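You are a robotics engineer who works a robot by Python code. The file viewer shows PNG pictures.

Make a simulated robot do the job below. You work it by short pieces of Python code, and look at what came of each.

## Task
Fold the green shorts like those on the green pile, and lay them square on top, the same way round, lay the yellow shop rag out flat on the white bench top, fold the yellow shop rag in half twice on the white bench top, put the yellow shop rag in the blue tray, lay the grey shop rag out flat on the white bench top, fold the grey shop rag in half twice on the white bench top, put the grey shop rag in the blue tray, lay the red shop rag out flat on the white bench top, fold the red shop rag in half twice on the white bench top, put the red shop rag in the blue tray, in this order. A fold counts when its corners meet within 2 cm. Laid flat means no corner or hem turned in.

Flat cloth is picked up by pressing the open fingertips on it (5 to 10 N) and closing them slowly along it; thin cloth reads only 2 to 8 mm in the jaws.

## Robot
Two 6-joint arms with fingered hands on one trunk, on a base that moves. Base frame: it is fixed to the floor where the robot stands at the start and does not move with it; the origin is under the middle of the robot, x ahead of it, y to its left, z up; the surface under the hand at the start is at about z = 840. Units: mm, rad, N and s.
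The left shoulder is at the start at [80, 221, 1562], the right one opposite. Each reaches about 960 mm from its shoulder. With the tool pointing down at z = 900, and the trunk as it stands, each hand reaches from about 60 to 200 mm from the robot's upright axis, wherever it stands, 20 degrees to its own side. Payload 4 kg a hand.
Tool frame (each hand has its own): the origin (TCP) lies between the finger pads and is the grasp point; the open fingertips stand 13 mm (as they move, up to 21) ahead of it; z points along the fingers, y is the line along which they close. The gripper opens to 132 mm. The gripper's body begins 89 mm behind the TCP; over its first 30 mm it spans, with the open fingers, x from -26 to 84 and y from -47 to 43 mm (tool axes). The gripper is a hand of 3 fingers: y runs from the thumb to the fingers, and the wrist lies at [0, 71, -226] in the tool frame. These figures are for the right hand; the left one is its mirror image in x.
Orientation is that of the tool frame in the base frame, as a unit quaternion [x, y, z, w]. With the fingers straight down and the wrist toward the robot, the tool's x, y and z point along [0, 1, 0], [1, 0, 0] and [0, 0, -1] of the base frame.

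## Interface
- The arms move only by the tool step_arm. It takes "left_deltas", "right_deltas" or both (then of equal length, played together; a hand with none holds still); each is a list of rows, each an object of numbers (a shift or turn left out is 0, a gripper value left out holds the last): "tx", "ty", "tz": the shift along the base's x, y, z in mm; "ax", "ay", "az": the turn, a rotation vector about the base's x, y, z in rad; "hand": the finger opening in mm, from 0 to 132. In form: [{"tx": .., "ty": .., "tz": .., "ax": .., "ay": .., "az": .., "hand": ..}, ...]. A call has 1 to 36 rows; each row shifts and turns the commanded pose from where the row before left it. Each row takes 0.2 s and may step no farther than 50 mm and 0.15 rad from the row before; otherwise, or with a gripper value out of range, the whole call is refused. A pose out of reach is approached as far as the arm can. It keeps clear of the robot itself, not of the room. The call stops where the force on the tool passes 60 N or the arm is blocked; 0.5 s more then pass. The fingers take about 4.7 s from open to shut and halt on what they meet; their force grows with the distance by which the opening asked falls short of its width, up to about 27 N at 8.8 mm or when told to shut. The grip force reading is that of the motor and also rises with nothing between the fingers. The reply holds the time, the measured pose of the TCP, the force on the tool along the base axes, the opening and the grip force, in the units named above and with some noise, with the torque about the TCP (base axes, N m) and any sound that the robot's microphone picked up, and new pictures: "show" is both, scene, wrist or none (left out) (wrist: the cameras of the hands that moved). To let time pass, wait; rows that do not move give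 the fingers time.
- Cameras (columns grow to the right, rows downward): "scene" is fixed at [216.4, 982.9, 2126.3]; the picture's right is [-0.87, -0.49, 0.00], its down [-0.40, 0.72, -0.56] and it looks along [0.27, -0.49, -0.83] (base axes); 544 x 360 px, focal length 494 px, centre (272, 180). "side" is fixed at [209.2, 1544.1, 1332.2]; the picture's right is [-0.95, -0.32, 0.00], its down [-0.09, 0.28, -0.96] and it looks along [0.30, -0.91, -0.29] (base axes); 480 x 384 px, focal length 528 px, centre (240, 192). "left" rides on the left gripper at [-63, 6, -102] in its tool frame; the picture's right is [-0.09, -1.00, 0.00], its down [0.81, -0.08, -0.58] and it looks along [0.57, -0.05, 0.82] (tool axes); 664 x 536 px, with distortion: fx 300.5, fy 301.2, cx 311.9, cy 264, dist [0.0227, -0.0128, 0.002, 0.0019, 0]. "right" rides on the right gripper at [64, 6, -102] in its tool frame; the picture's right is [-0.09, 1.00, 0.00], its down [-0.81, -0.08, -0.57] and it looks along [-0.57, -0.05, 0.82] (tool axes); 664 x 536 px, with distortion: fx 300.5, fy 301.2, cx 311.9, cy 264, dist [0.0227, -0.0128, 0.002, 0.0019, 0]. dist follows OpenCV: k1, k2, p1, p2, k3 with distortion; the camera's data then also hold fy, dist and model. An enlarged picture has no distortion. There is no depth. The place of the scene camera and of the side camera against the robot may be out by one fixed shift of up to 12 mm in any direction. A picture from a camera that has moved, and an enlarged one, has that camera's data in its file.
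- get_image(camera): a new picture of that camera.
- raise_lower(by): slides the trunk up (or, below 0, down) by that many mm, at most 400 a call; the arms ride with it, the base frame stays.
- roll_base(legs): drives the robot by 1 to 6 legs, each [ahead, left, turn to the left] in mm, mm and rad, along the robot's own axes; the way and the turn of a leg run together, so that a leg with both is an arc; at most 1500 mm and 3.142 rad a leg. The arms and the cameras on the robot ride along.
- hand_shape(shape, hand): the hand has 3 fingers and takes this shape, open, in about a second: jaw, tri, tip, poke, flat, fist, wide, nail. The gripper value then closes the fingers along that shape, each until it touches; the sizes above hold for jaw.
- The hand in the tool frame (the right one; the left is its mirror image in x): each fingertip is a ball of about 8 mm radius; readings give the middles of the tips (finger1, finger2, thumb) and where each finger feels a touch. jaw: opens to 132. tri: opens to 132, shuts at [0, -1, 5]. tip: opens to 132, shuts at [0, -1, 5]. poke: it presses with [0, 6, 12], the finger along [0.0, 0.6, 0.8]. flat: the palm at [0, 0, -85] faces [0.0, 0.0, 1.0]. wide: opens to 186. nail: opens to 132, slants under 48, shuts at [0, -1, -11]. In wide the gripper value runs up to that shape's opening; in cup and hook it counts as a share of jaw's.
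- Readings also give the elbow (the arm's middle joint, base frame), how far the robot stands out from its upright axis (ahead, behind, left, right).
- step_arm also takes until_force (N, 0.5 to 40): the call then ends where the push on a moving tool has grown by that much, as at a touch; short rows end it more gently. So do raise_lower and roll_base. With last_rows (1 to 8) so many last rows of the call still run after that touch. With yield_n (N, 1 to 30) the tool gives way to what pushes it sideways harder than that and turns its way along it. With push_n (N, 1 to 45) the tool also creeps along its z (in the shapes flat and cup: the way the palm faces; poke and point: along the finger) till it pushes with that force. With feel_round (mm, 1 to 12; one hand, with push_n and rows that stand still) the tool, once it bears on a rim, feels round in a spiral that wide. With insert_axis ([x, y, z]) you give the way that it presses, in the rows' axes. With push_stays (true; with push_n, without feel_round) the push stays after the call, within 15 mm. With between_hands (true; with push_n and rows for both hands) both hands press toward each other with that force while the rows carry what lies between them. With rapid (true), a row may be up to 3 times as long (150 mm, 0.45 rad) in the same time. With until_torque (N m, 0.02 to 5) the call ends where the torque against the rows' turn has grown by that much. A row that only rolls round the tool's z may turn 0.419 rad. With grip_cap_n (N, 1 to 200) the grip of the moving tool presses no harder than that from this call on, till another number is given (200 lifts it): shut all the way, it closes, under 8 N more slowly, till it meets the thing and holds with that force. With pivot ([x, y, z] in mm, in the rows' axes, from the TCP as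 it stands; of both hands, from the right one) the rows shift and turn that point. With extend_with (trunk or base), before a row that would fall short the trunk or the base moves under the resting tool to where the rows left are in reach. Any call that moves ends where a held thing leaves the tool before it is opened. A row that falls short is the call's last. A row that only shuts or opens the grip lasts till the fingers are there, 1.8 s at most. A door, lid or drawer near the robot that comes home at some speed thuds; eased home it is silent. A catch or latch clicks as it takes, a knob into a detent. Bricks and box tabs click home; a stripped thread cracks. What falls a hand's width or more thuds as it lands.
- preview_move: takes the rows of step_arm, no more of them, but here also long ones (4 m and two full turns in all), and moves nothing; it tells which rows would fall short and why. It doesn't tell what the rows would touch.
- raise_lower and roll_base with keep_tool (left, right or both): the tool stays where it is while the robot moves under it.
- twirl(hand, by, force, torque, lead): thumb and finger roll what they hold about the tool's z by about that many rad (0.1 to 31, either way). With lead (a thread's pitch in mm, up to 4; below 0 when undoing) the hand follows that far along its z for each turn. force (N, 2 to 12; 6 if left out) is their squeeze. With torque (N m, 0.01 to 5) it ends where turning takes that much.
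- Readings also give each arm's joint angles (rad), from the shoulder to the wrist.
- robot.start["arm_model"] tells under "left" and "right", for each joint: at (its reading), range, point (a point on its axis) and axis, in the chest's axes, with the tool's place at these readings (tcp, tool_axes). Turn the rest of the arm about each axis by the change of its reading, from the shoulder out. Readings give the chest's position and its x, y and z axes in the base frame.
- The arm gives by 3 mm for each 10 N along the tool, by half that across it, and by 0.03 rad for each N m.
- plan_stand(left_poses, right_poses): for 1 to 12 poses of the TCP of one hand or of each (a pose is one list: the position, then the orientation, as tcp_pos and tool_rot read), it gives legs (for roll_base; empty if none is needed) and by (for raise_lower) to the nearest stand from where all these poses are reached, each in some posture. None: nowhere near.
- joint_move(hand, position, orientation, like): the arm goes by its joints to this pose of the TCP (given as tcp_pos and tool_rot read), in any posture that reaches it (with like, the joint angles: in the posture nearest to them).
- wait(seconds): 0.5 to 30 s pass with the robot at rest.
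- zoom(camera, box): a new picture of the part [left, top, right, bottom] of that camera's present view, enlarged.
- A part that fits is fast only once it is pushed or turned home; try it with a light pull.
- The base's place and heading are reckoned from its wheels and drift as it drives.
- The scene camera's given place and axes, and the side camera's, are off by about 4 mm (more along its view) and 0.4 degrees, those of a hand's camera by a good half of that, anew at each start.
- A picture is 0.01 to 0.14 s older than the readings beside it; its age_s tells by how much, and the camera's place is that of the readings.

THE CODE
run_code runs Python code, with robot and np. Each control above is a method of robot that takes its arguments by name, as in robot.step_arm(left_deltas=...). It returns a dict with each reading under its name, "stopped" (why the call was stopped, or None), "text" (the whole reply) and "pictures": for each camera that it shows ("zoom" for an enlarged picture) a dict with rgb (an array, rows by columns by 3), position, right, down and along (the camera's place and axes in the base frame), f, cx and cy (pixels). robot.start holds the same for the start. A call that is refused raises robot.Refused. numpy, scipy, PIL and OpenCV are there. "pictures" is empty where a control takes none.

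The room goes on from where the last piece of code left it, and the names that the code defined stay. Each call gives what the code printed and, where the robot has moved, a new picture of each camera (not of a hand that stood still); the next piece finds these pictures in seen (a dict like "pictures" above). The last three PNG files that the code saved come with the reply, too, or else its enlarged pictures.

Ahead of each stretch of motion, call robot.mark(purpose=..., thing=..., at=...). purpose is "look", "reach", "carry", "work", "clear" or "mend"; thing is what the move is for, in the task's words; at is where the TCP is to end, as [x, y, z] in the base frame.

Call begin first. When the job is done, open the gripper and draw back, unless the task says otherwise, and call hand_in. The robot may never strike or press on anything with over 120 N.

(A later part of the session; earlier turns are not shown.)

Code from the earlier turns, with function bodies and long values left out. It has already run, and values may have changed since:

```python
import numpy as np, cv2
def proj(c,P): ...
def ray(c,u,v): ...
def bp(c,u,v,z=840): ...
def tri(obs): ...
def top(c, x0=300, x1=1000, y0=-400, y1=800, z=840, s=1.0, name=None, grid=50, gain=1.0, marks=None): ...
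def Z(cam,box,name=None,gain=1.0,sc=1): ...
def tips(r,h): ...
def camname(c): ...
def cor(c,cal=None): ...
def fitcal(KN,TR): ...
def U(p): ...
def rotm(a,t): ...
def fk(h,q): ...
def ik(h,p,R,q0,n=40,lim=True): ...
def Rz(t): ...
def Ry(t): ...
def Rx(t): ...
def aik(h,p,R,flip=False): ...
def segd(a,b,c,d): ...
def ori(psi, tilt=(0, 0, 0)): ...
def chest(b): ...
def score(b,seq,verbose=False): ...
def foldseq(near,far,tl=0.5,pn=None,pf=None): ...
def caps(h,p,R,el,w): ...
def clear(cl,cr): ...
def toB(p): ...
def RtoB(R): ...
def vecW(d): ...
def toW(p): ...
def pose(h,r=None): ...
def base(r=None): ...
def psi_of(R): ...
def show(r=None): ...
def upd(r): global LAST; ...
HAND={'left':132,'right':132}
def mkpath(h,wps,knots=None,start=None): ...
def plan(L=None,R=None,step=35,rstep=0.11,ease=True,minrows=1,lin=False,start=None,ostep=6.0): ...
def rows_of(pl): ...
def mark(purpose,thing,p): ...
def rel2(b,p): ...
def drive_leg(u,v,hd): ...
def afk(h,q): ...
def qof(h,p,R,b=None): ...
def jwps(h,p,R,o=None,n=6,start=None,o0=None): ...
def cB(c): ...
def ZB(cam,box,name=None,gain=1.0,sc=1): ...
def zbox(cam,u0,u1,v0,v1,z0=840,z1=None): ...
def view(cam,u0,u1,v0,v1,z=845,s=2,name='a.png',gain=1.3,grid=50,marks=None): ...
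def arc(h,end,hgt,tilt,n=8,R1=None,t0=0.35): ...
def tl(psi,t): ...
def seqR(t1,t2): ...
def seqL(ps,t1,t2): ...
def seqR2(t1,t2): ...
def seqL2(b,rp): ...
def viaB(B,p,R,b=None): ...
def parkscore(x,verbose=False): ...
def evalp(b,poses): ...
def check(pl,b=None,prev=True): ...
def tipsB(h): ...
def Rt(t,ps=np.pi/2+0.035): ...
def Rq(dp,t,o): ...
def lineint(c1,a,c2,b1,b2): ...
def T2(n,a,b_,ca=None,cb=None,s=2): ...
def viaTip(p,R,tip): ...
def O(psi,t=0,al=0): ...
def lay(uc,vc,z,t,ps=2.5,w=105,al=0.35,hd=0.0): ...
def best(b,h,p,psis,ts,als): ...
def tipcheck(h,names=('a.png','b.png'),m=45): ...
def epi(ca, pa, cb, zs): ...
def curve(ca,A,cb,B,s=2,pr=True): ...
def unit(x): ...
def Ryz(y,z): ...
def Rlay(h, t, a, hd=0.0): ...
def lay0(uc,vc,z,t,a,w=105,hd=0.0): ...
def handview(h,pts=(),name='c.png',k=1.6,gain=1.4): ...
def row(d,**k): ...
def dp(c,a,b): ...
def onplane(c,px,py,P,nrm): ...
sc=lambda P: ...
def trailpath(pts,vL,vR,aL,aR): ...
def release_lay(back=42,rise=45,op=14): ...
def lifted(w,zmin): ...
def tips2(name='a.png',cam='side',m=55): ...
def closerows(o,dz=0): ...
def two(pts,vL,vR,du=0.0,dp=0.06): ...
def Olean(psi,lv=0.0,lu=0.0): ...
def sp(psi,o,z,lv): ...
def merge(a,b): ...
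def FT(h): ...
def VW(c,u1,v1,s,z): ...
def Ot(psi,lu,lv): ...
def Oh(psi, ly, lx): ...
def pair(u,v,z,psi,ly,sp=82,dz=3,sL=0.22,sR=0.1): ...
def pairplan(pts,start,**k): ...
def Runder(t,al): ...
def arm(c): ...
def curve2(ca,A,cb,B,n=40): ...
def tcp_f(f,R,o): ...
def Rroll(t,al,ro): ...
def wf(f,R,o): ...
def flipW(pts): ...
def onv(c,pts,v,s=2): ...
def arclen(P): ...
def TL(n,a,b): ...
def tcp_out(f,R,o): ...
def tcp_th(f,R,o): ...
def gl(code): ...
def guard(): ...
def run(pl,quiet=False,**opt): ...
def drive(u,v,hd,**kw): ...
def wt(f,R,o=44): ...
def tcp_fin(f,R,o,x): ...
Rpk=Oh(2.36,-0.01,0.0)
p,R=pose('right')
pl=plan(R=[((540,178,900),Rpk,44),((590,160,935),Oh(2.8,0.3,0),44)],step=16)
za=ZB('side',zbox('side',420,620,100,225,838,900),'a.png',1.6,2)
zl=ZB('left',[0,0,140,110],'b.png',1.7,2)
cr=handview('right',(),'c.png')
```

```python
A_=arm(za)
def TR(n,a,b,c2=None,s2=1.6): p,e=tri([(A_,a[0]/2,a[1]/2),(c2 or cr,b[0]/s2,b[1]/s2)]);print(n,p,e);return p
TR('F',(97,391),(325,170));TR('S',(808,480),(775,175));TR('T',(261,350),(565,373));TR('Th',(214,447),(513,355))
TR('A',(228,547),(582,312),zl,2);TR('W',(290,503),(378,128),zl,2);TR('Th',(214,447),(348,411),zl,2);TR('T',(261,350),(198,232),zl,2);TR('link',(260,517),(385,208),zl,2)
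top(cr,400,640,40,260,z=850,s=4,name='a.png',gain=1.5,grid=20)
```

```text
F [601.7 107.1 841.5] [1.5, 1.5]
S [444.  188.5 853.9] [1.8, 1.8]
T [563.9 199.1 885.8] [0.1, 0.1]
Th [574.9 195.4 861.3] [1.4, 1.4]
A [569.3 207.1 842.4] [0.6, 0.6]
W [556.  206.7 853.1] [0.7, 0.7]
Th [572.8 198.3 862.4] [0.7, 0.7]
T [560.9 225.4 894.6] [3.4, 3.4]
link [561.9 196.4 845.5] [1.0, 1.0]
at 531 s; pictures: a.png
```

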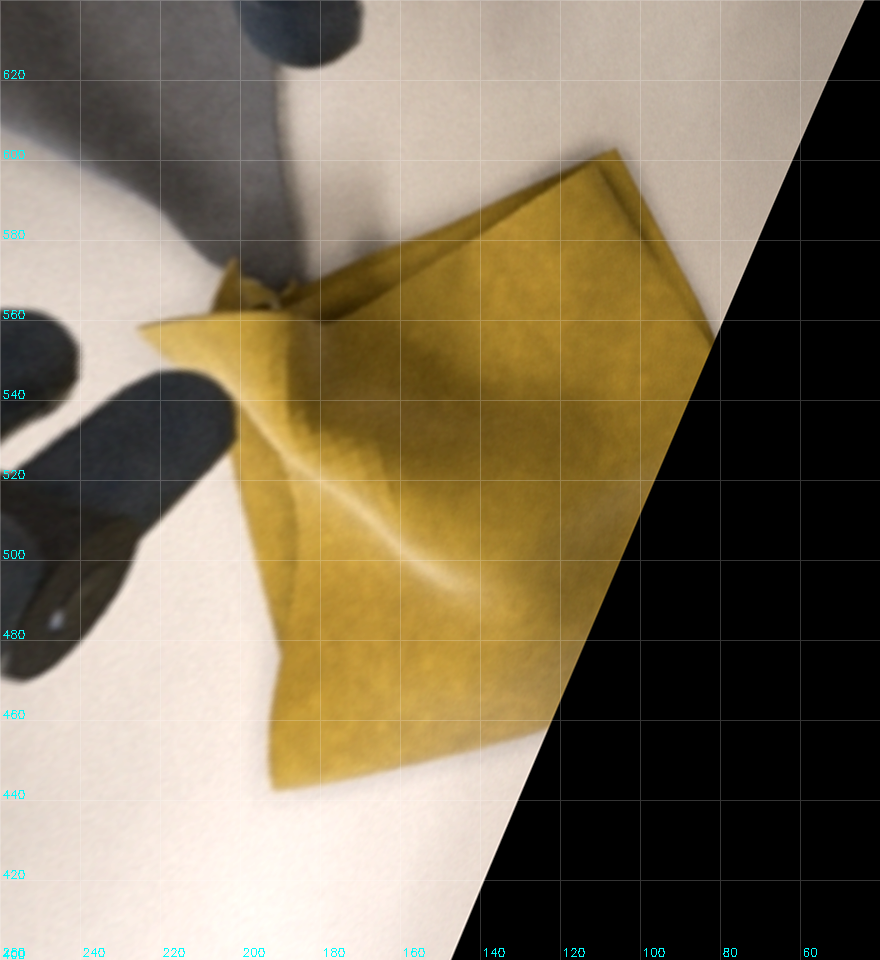

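```python
for psl in (-1.7,-2.2,-2.7):
  for lyl in (0.5,0.7):
    RLp=Oh(psl,lyl,-0.15);pl_=tcp_th((502,178,856),RLp,30)
    for psr in (2.9,3.3):
        RRp=Oh(psr,0.5,0.1);pr_=tcp_th((578,116,856),RRp,30)
        o,cl_=evalp(base(),{'left':(pl_,RLp),'right':(pr_,RRp)})
        print(psl,lyl,psr,pl_.round(0),round(o['left'][1],2),round(o['right'][1],2),round(cl_))
```

```text
-1.7 0.5 2.9 [498. 159. 871.] 0.55 0.61 25
-1.7 0.5 3.3 [498. 159. 871.] 0.55 0.21 29
-1.7 0.7 2.9 [498. 163. 874.] 0.59 0.61 28
-1.7 0.7 3.3 [498. 163. 874.] 0.59 0.21 32
-2.2 0.5 2.9 [490. 163. 871.] 0.66 0.61 32
-2.2 0.5 3.3 [490. 163. 871.] 0.66 0.21 36
-2.2 0.7 2.9 [491. 166. 874.] 0.6 0.61 33
-2.2 0.7 3.3 [491. 166. 874.] 0.6 0.21 37
-2.7 0.5 2.9 [484. 171. 871.] 0.66 0.61 38
-2.7 0.5 3.3 [484. 171. 871.] 0.66 0.21 42
-2.7 0.7 2.9 [487. 173. 874.] 0.63 0.61 36
-2.7 0.7 3.3 [487. 173. 874.] 0.63 0.21 40
at 531 s; pictures: none, as the robot has not moved
```

```python
RLp=Oh(-2.2,0.7,-0.15);RRp=Oh(3.0,0.5,0.1)
pl=plan(L=[(tcp_th((540,260,930),Oh(-2.0,0.5,-0.17),32),Oh(-2.0,0.5,-0.17),32),wt((503,186,880),RLp,30),wt((500,180,860),RLp,30)],R=[wt((600,135,915),Oh(2.9,0.4,0.05),36),wt((580,118,880),RRp,30),wt((578,116,860),RRp,30)],step=24)
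if check(pl):
    mark('mend','yellow shop rag',pl['right'][0][-1])
    run(pl,quiet=True)
    r=upd(robot.step_arm(left_deltas=[row([0,0,-2])]*8,until_force=12))
    r=upd(robot.step_arm(right_deltas=[row([0,0,-1.5])]*8,until_force=5));show()
    print(np.round(tipsB('left'),1),np.round(tipsB('right'),1))
    za=ZB('side',zbox('side',420,620,100,225,838,900),'a.png',1.6,2)
    cl=handview('left',(),'b.png');cr=handview('right',(),'c.png')
```

```text
rows 17 margin(row,joint) {'left': (0.38, 2, 4), 'right': (0.51, 17, 5)} clear (36, 17)
every row is in reach
t 540.4 stopped stopped in row 8 (right hand): the force on the tool changed by as much as was asked; the commanded pose now lies on the row's line, as far along as the tool got base [ 176.63  134.25   -0.01 1535.2 ]
left [489.9 167.4 873.1] psi -2.27 z [-0.26 -0.6  -0.76] F [-1.  -1.3 10.4] open 29.0 grip 0.1 q [-0.34 -0.27  1.74  0.03 -1.33 -1.8 ]
right [558.9 117.4 867.6] psi 3.03 z [-0.47  0.17 -0.87] F [-0.7  0.3  4.1] open 29.9 grip 0.0 q [-0.47  0.03  1.46 -0.04 -1.28 -2.49]
  | right joints allow a turn about the tool's z of: [1.396, -0.349]
  | stops so far: 2, the hardest at 65 N
  | stopped in row 8 (right hand): the force on the tool changed by as much as was asked; the commanded pose now lies on the row's line, as far along as the tool got
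[[467.3 158.5 881.6]
 [485.8 144.6 884.2]
 [501.2 179.5 852.7]] [[534.3 109.4 873. ]
 [538.  132.5 875.4]
 [576.3 116.2 853.4]]
at 540 s; pictures: scene, right, left, side, a.png, b.png, c.png
```

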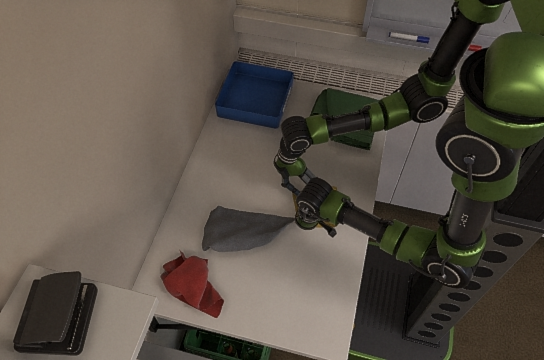

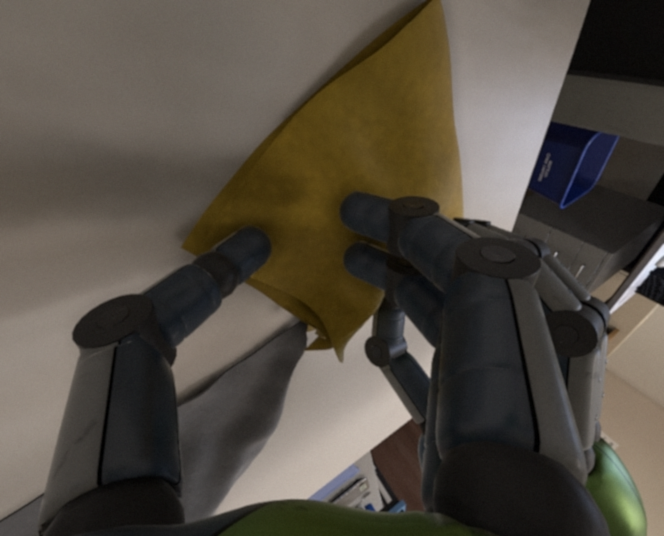

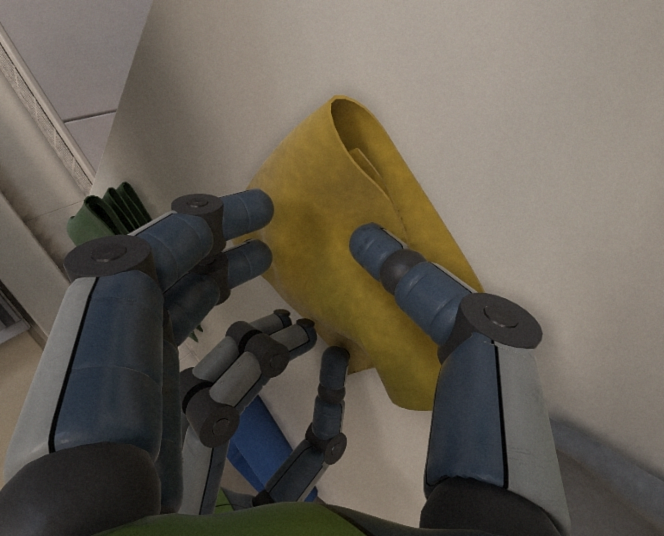

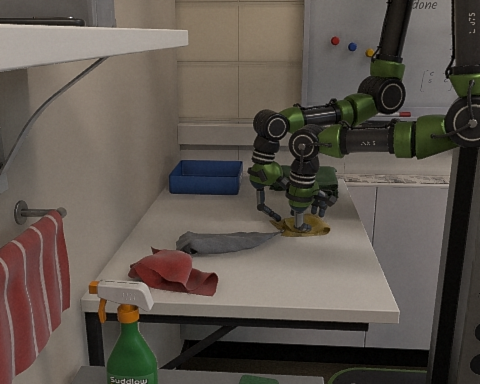

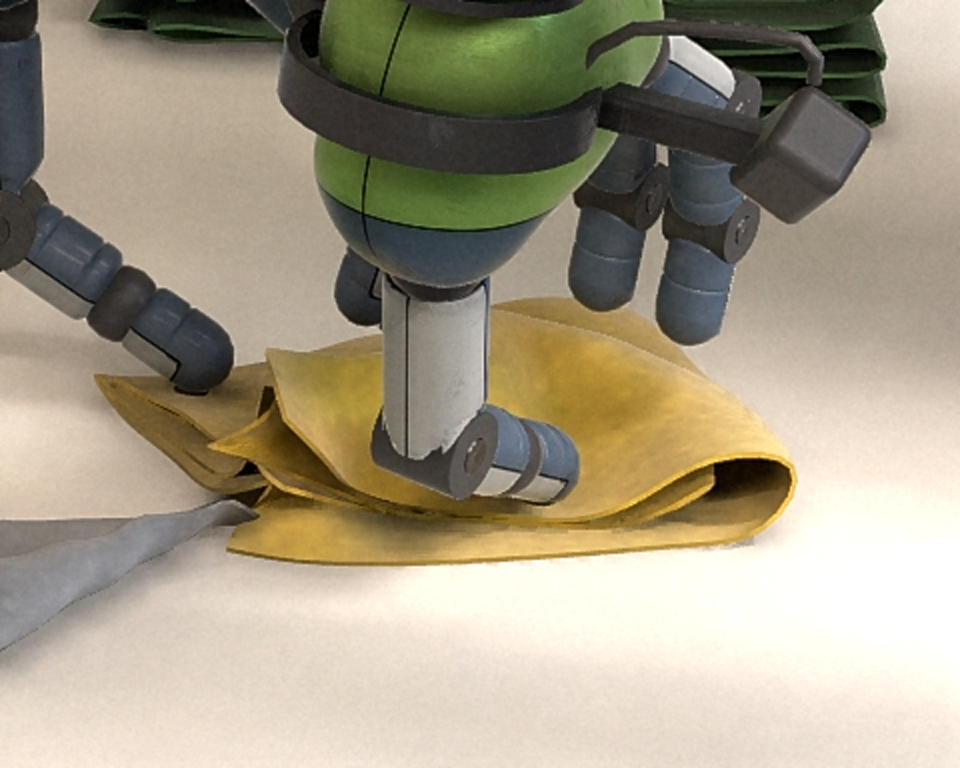

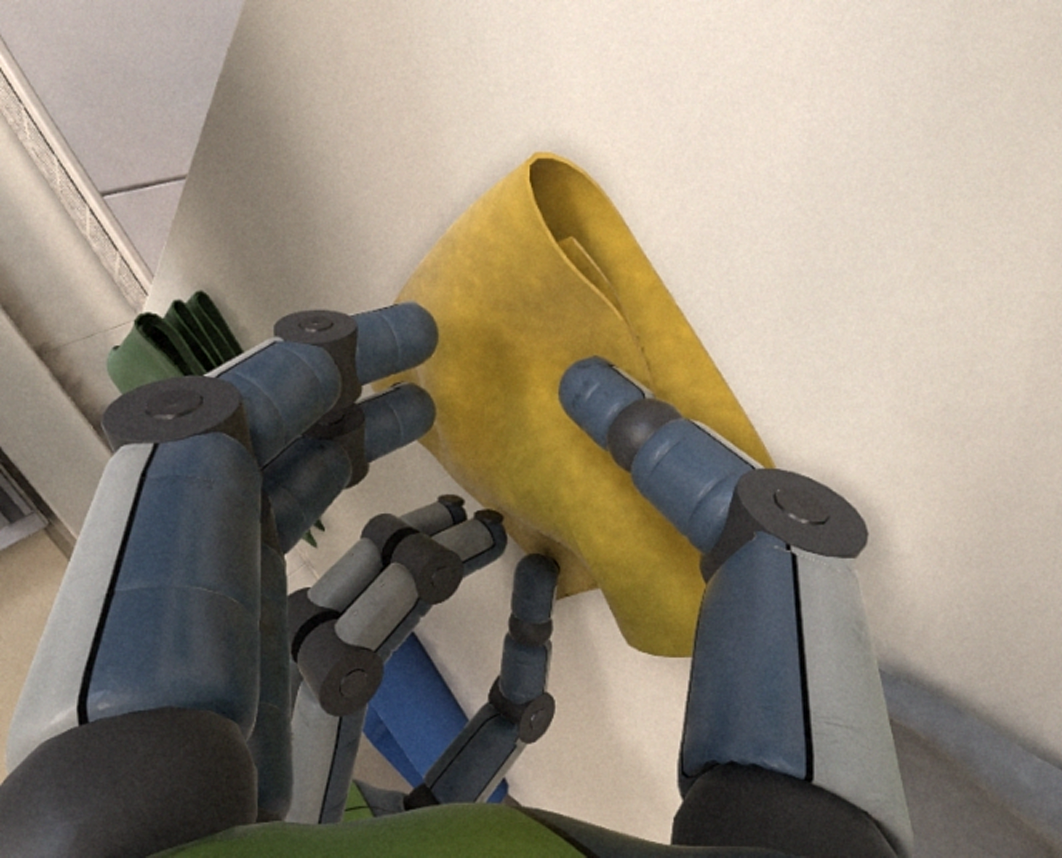

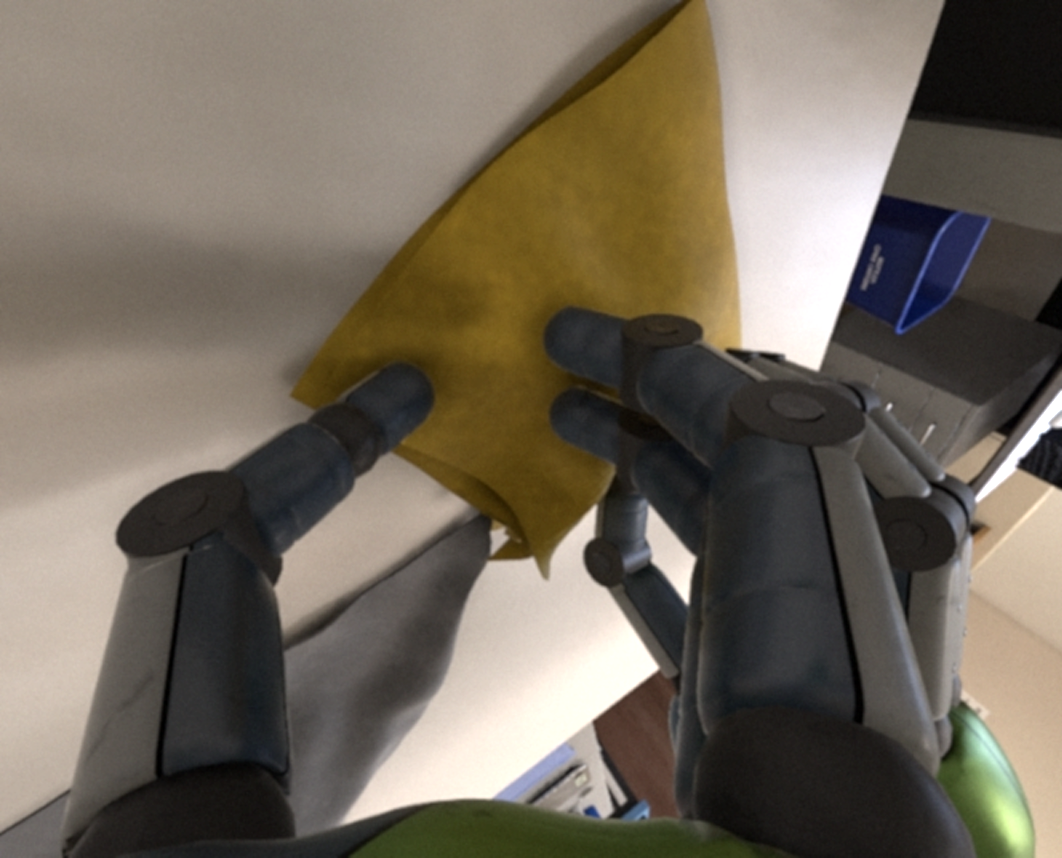

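```python
rows=[row([-1.0,-3.0,0])]*8+[row([0,0,0])]*2
r=upd(robot.step_arm(right_deltas=rows));show()
za=ZB('side',zbox('side',420,620,100,225,838,900),'a.png',1.6,2)
cl=handview('left',(),'b.png');cr=handview('right',(),'c.png')
```

```text
t 543.0 stopped None base [ 177.22  134.93   -0.01 1535.2 ]
left [490.7 168.2 872.3] psi -2.27 z [-0.26 -0.6  -0.76] F [1.2 0.8 6.1] open 28.8 grip 0.1 q [-0.34 -0.27  1.73  0.03 -1.32 -1.8 ]
right [551.8  95.2 868.1] psi 3.03 z [-0.46  0.17 -0.87] F [0.4 2.1 6.7] open 30.6 grip 0.1 q [-0.43 -0.01  1.52 -0.02 -1.29 -2.54]
  | right joints allow a turn about the tool's z of: [1.396, -0.349]
  | stops so far: 2, the hardest at 65 N
at 543 s; pictures: scene, right, side, a.png, b.png, c.png
```

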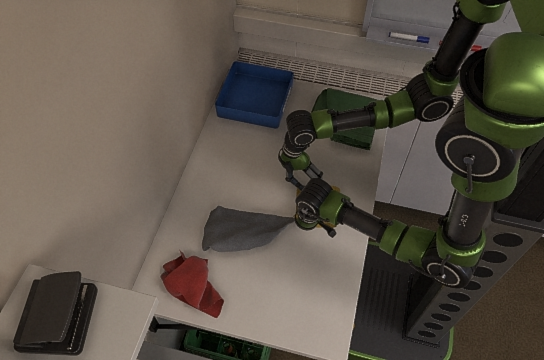

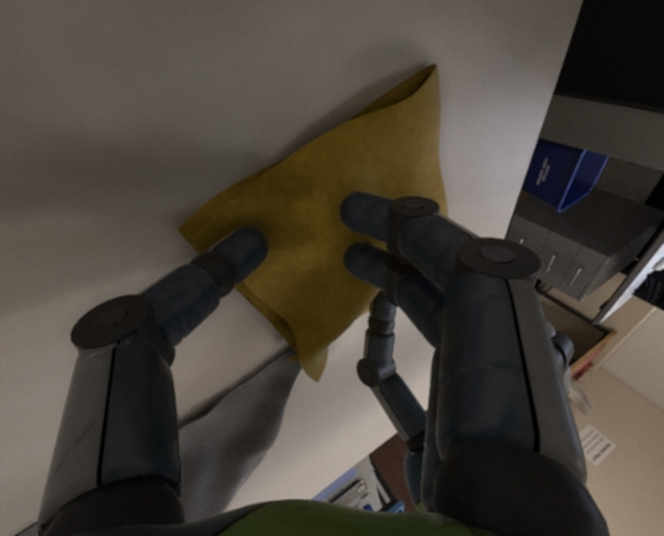

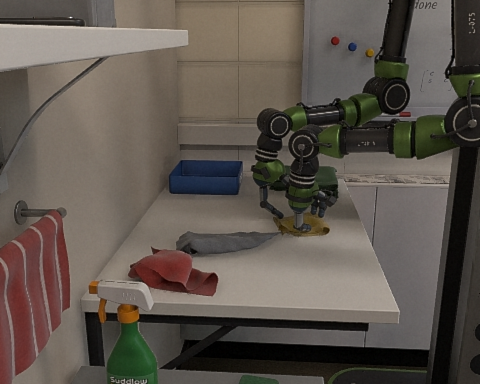

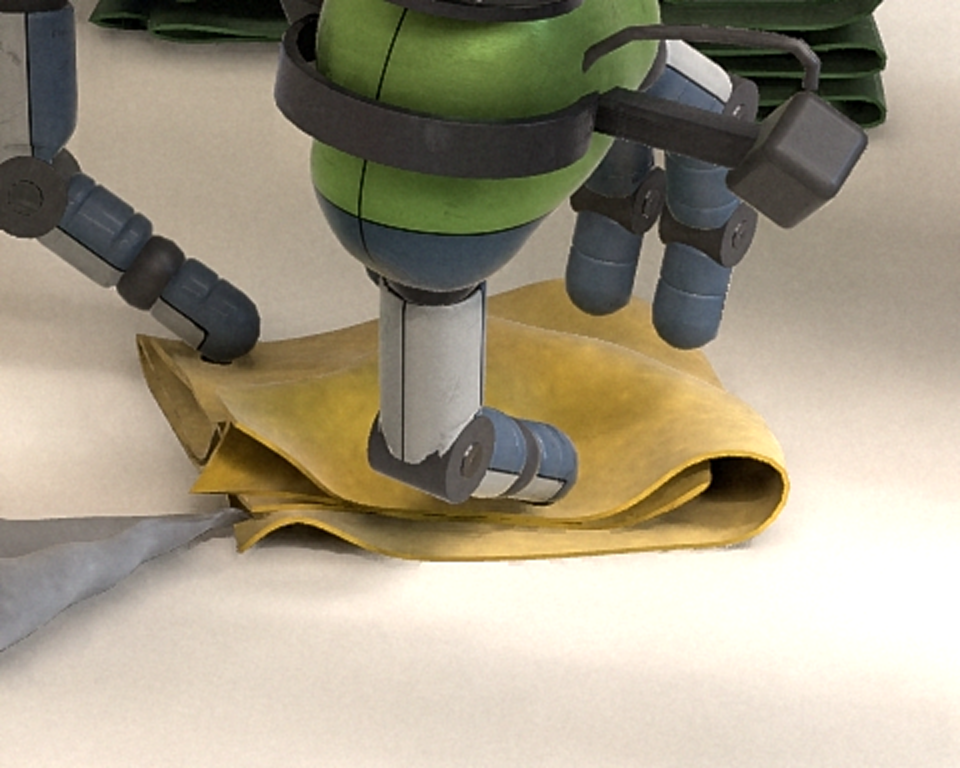

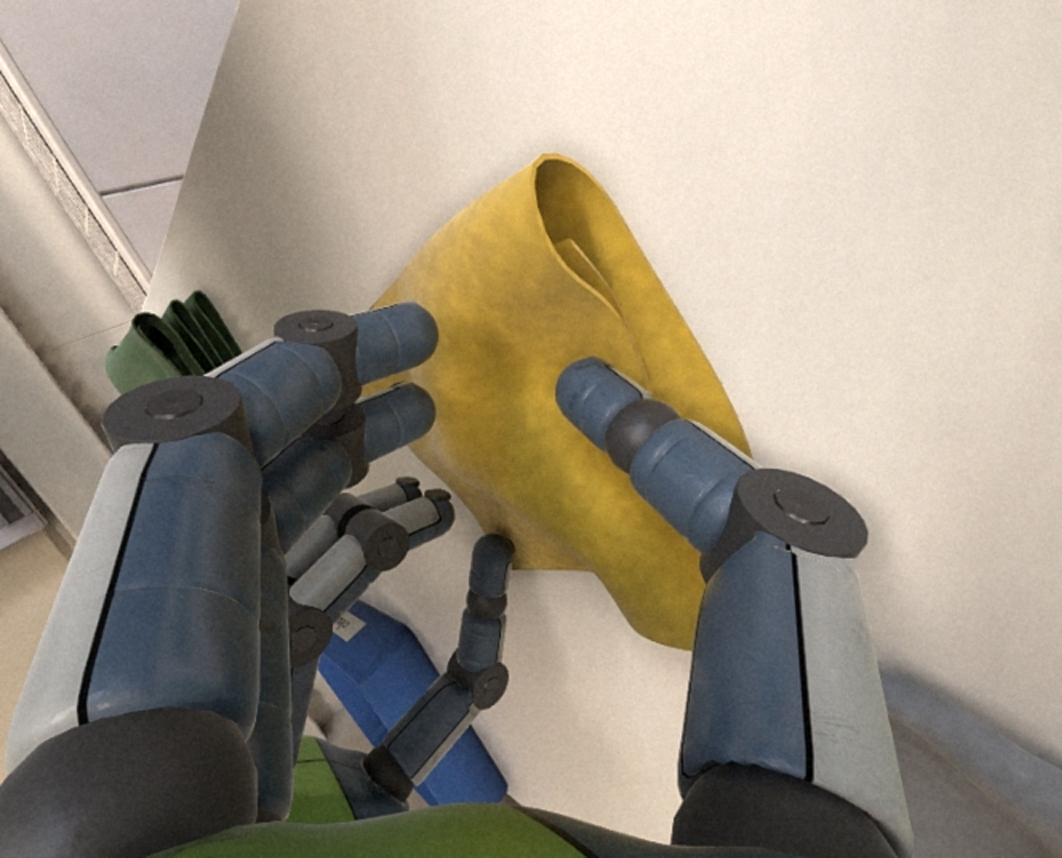

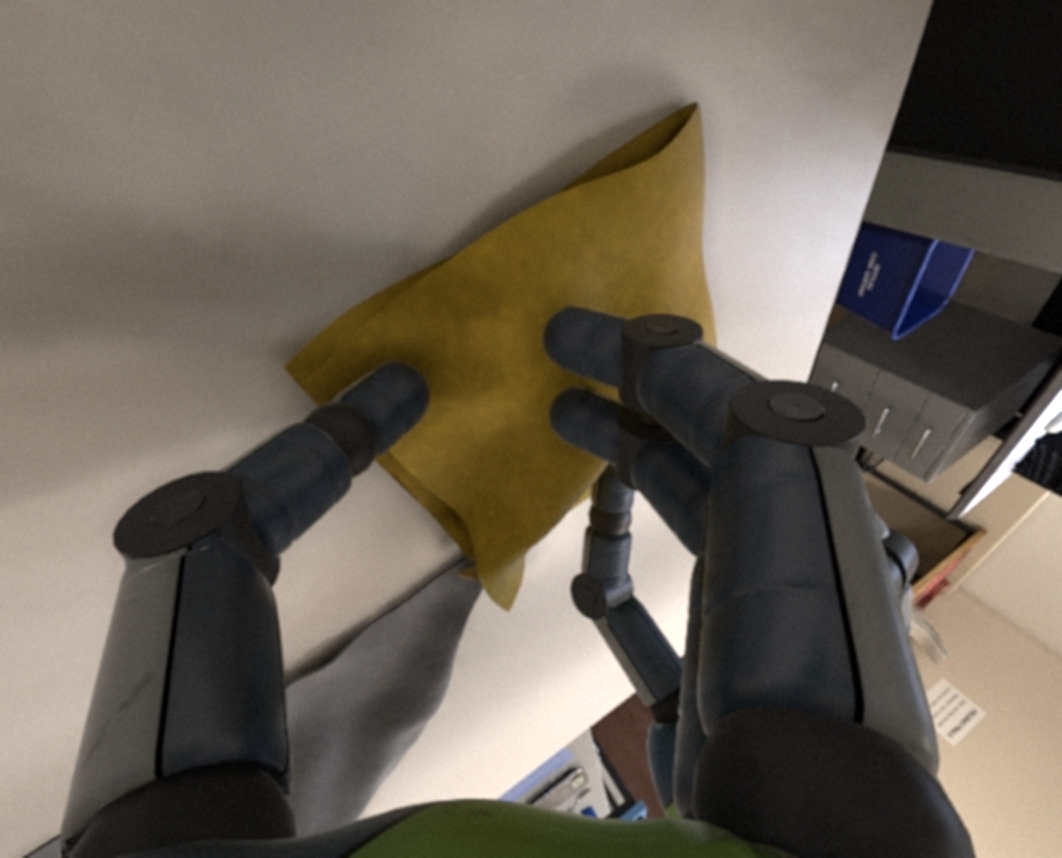

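```python
for i in range(3):
    r=upd(robot.step_arm(right_deltas=[row([0.8,-2.4,0])]*2+[row([0,0,0])]*2))
    print(pose('right')[0].round(1),FT('right')[0].round(1),FT('left')[0].round(1))
    if np.hypot(*FT('right')[0][:2])>3.4: break
za=ZB('side',zbox('side',420,620,100,225,838,900),'a.png',1.6,2)
cl=handview('left',(),'b.png');cr=handview('right',(),'c.png')
```

```text
[552.5  90.8 867.7] [-0.8  2.5  6.1] [ 1.1 -0.2  5.3]
[554.1  86.2 867.9] [-0.4  3.2  7.5] [ 0.8 -0.2  6. ]
[555.8  81.1 867.9] [-1.8  2.8  6.9] [ 1.1 -1.5  4.5]
at 547 s; pictures: scene, right, side, a.png, b.png, c.png
```

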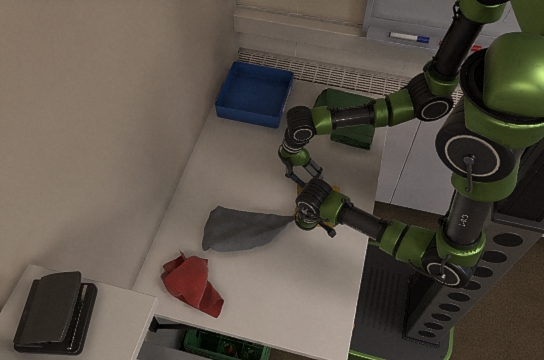

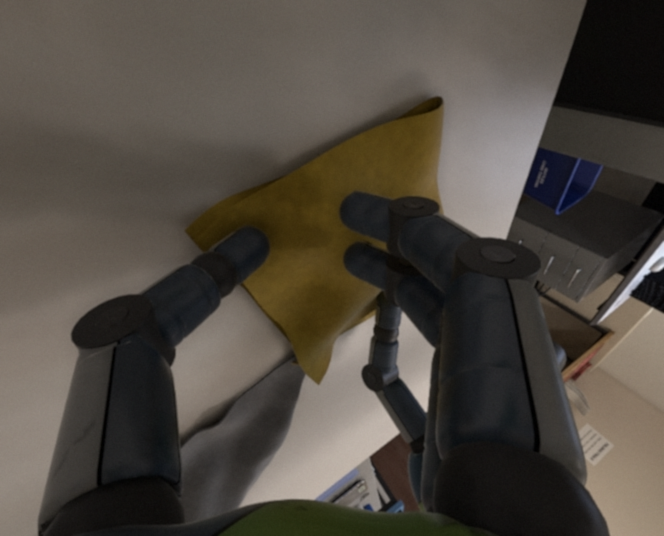

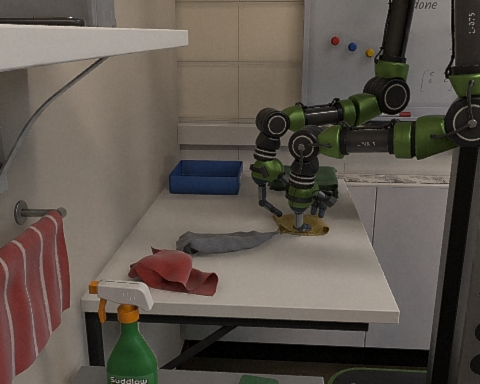

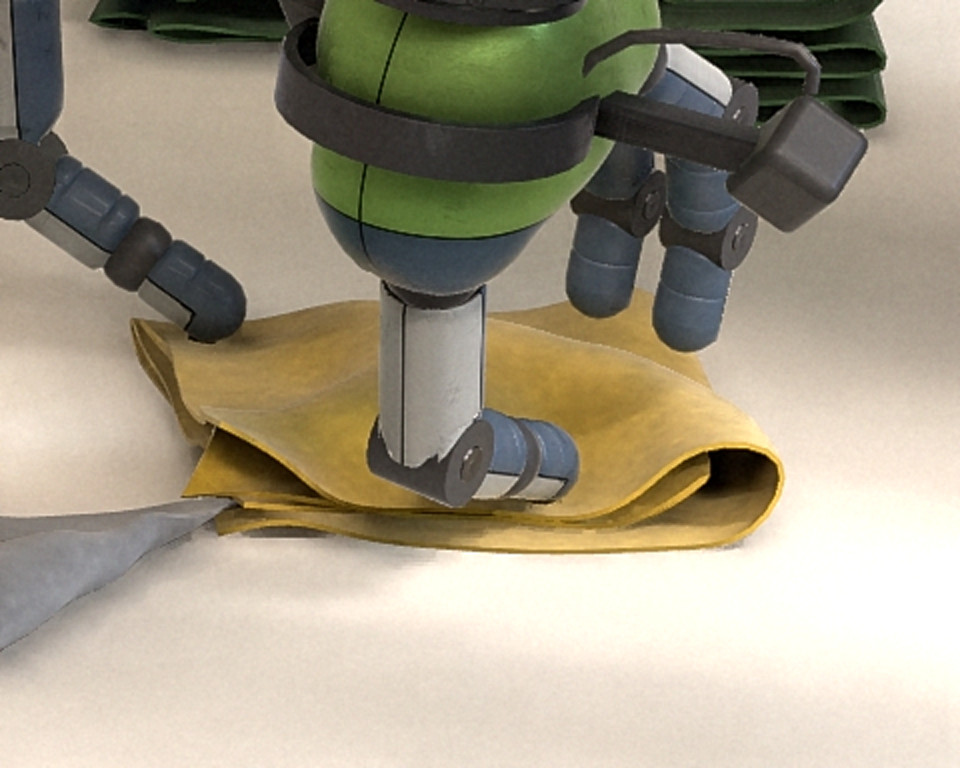

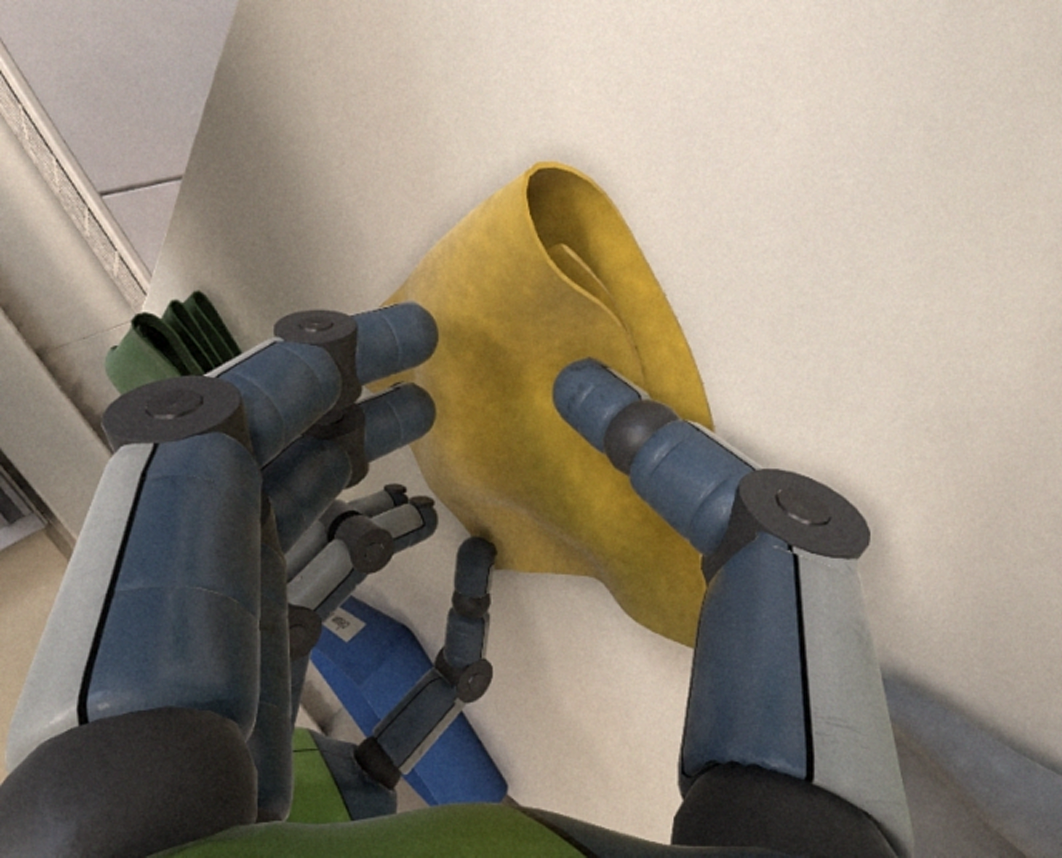

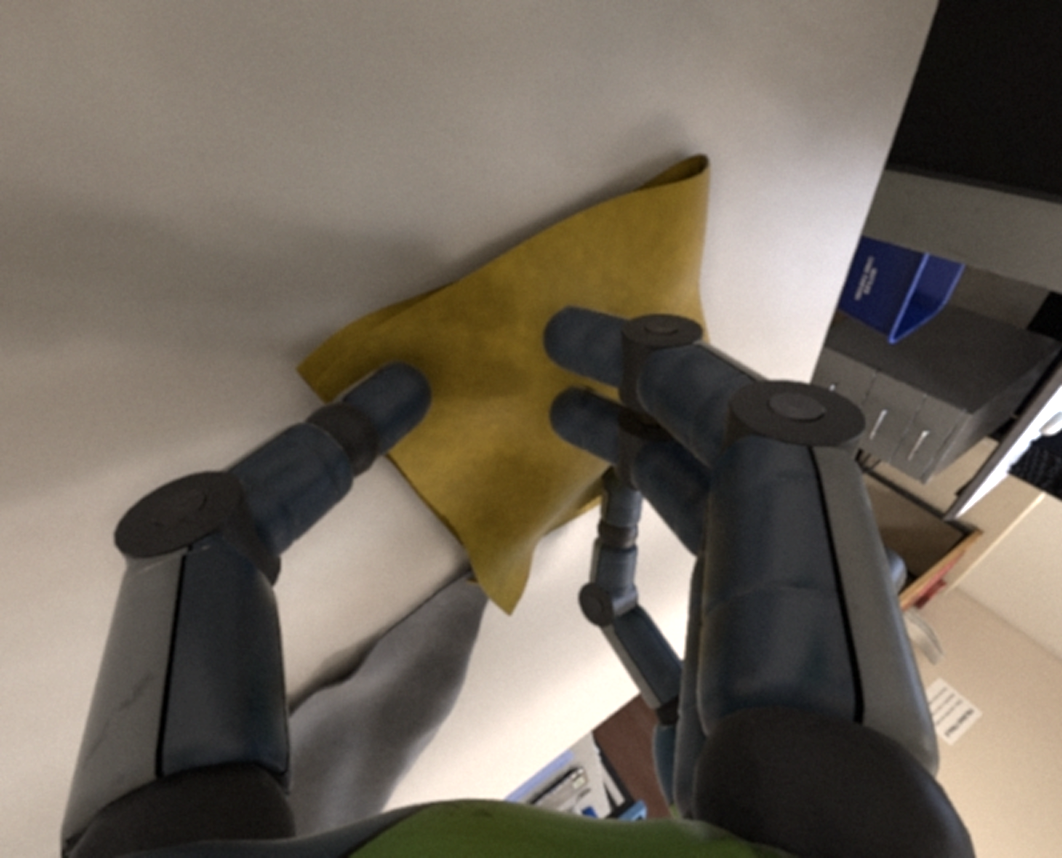

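```python
pL,RL_=pose('left');pR,RR_=pose('right')
pl=plan(L=[(pL+[0,0,22],RLp,30),((520,300,930),Oh(-2.4,0.6,-0.2),30)],R=[(pR+[0,0,22],RRp,30),((575,135,925),Oh(3.0,0.1,0.05),24)],step=20)
if check(pl):
    mark('clear','yellow shop rag',(575,135,925))
    run(pl)
    za=ZB('side',zbox('side',420,620,100,225,838,900),'a.png',1.6,2)
    zl=ZB('left',zbox('left',430,600,150,215,840,880),'b.png',1.7,2);cr=handview('right',(),'c.png')
```

```text
rows 11 margin(row,joint) {'left': (0.46, 9, 4), 'right': (0.41, 0, 5)} clear (60, 2)
every row is in reach
t 549.9 stopped None base [ 178.    134.73   -0.01 1535.2 ]
left [518.9 300.3 928.4] psi -2.47 z [-0.29 -0.52 -0.81] F [-0.4 -0.8  0.1] open 29.2 grip 0.1 q [ 0.1  -0.27  1.92  0.08 -1.45 -2.42]
right [574.9 133.6 923.1] psi 3.0 z [-0.1   0.06 -0.99] F [0.1 0.6 0.3] open 25.5 grip 0.0 q [-0.68 -0.09  1.76 -0.42 -1.24 -2.26]
  | left joints allow a turn about the tool's z of: [0.524, -0.873]
  | right joints allow a turn about the tool's z of: [1.222, -0.524]
  | stops so far: 2, the hardest at 65 N
at 550 s; pictures: scene, right, left, side, a.png, b.png, c.png
```

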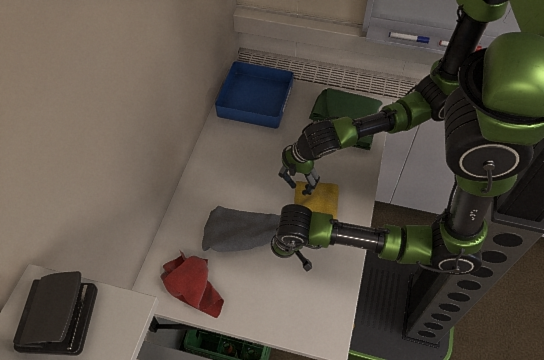

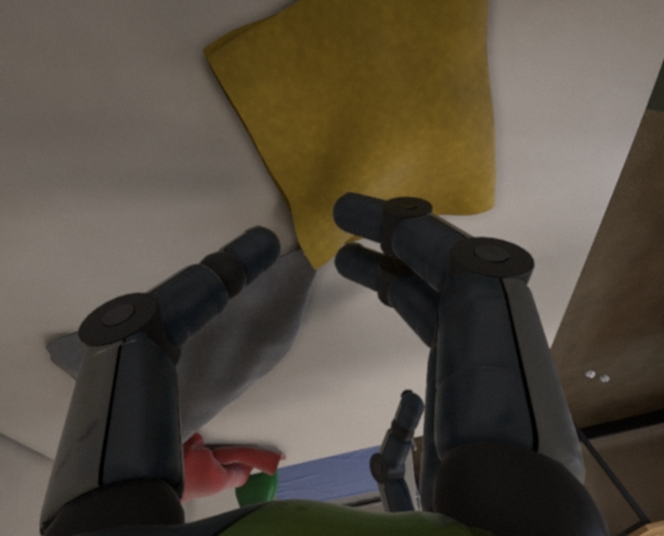

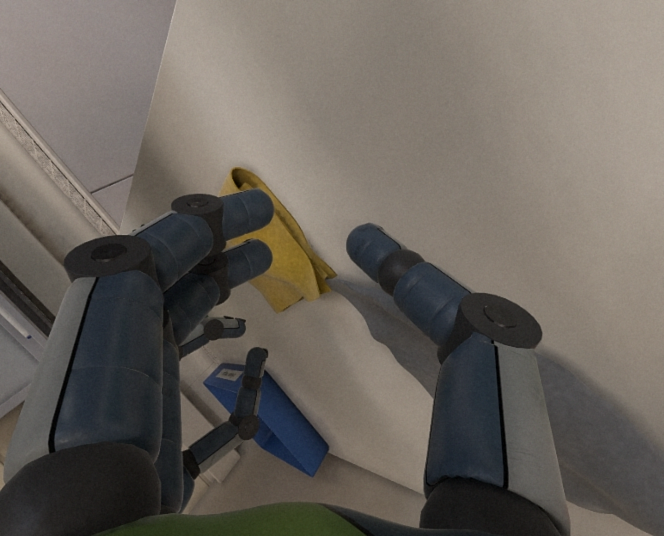

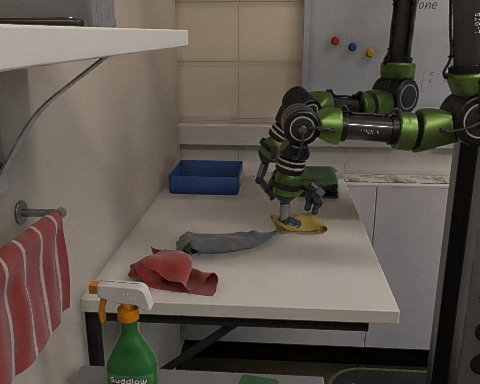

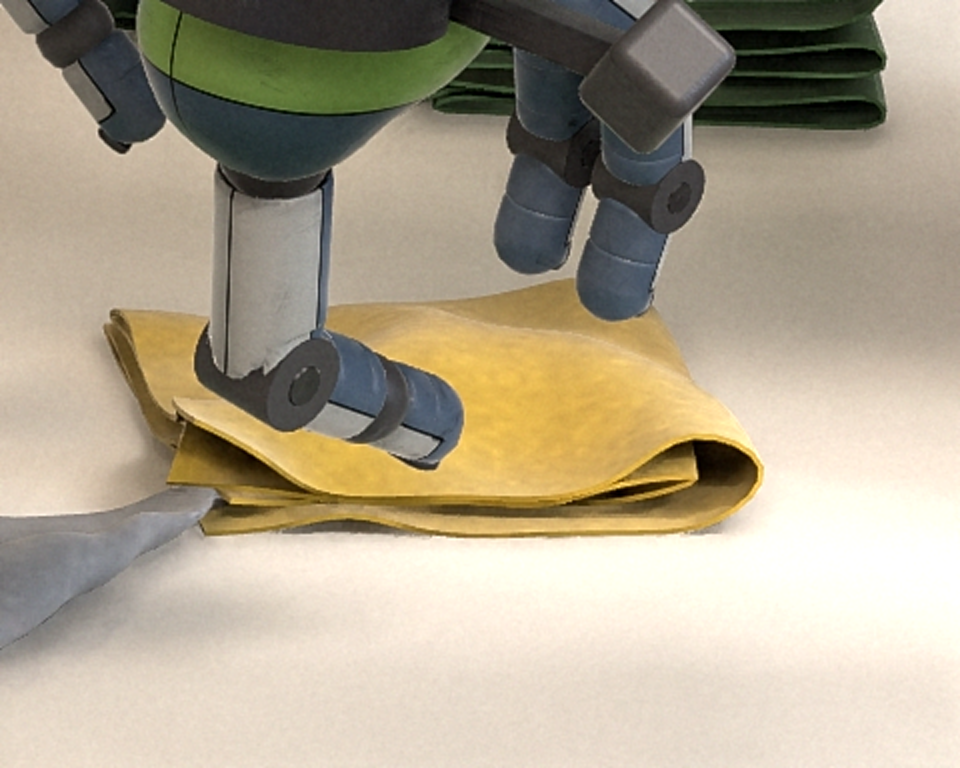

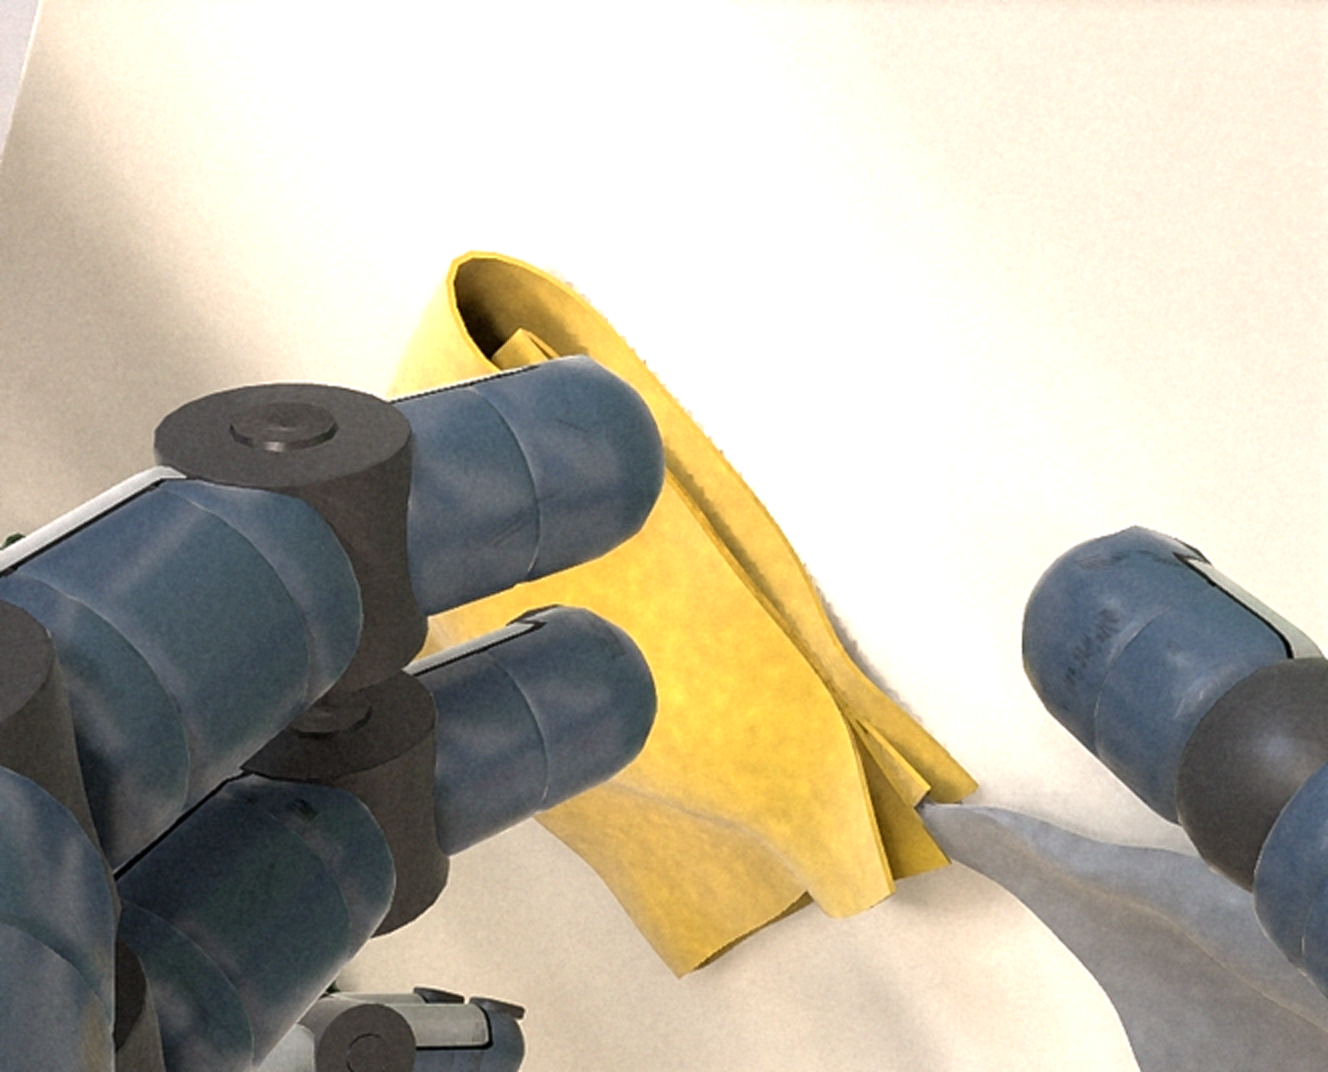

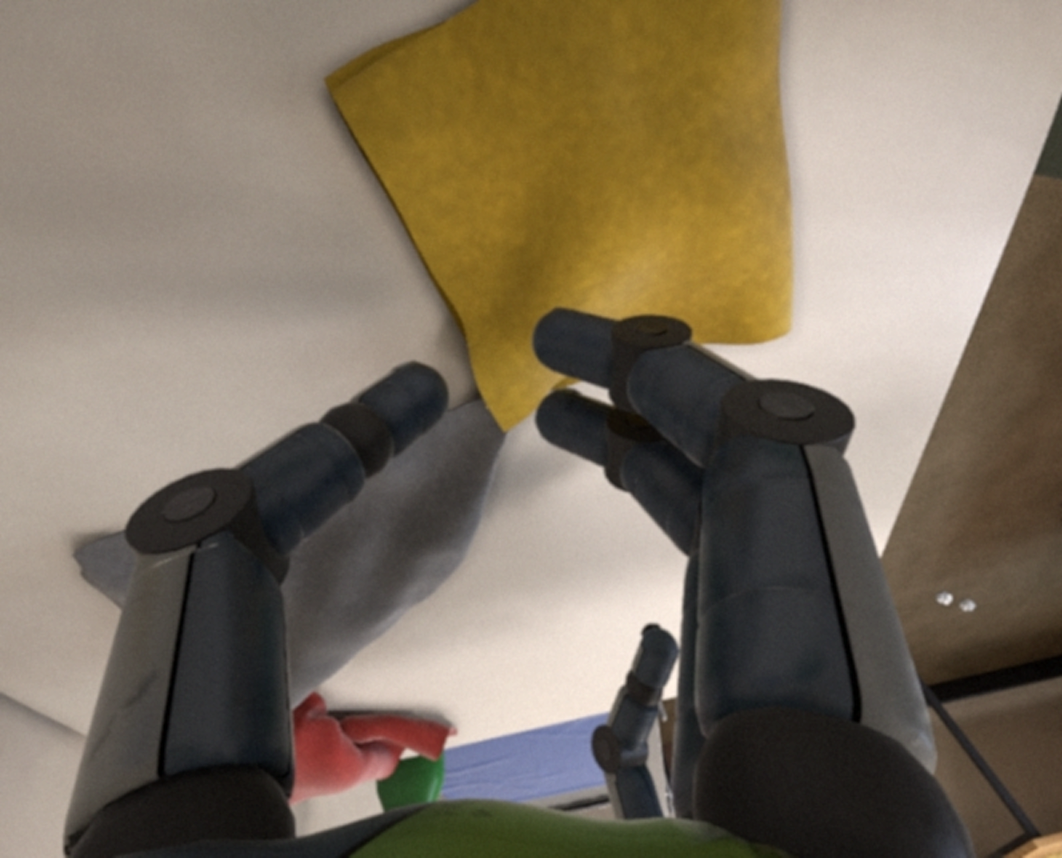

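```python
A_=arm(za)
for n,a,b_ in(('A',(206,533),(977,790)),('W',(232,504),(929,790)),('Th',(167,483),(950,862)),('T',(179,416),(893,890)),('Tridge',(175,398),(838,918)),('F',(112,310),(682,975))): TR(n,a,b_,zl,2)
TR('T',(179,416),(507,432));TR('F',(110,312),(326,78));TR('S',(762,470),(790,332))
zb=ZB('scene',zbox('scene',430,620,40,210,840,880),'b.png',1.4,2)
top(cr,420,640,20,240,z=852,s=4,name='a.png',gain=1.6,grid=20)
```

```text
A [574.3 196.2 841. ] [0.6, 0.6]
W [568.8 192.6 846.7] [0.4, 0.4]
Th [583.  187.3 848.9] [0.8, 0.8]
T [579.8 185.5 862.8] [2.4, 2.4]
Tridge [581.8 165.7 861.3] [0.6, 0.6]
F [597.1  67.6 846.8] [1.0, 1.0]
T [580.4 190.6 866.7] [0.9, 0.9]
F [599.6  63.1 846.1] [1.7, 1.7]
S [454.4 186.9 855.3] [2.1, 2.1]
at 550 s; pictures: b.png, a.png
```

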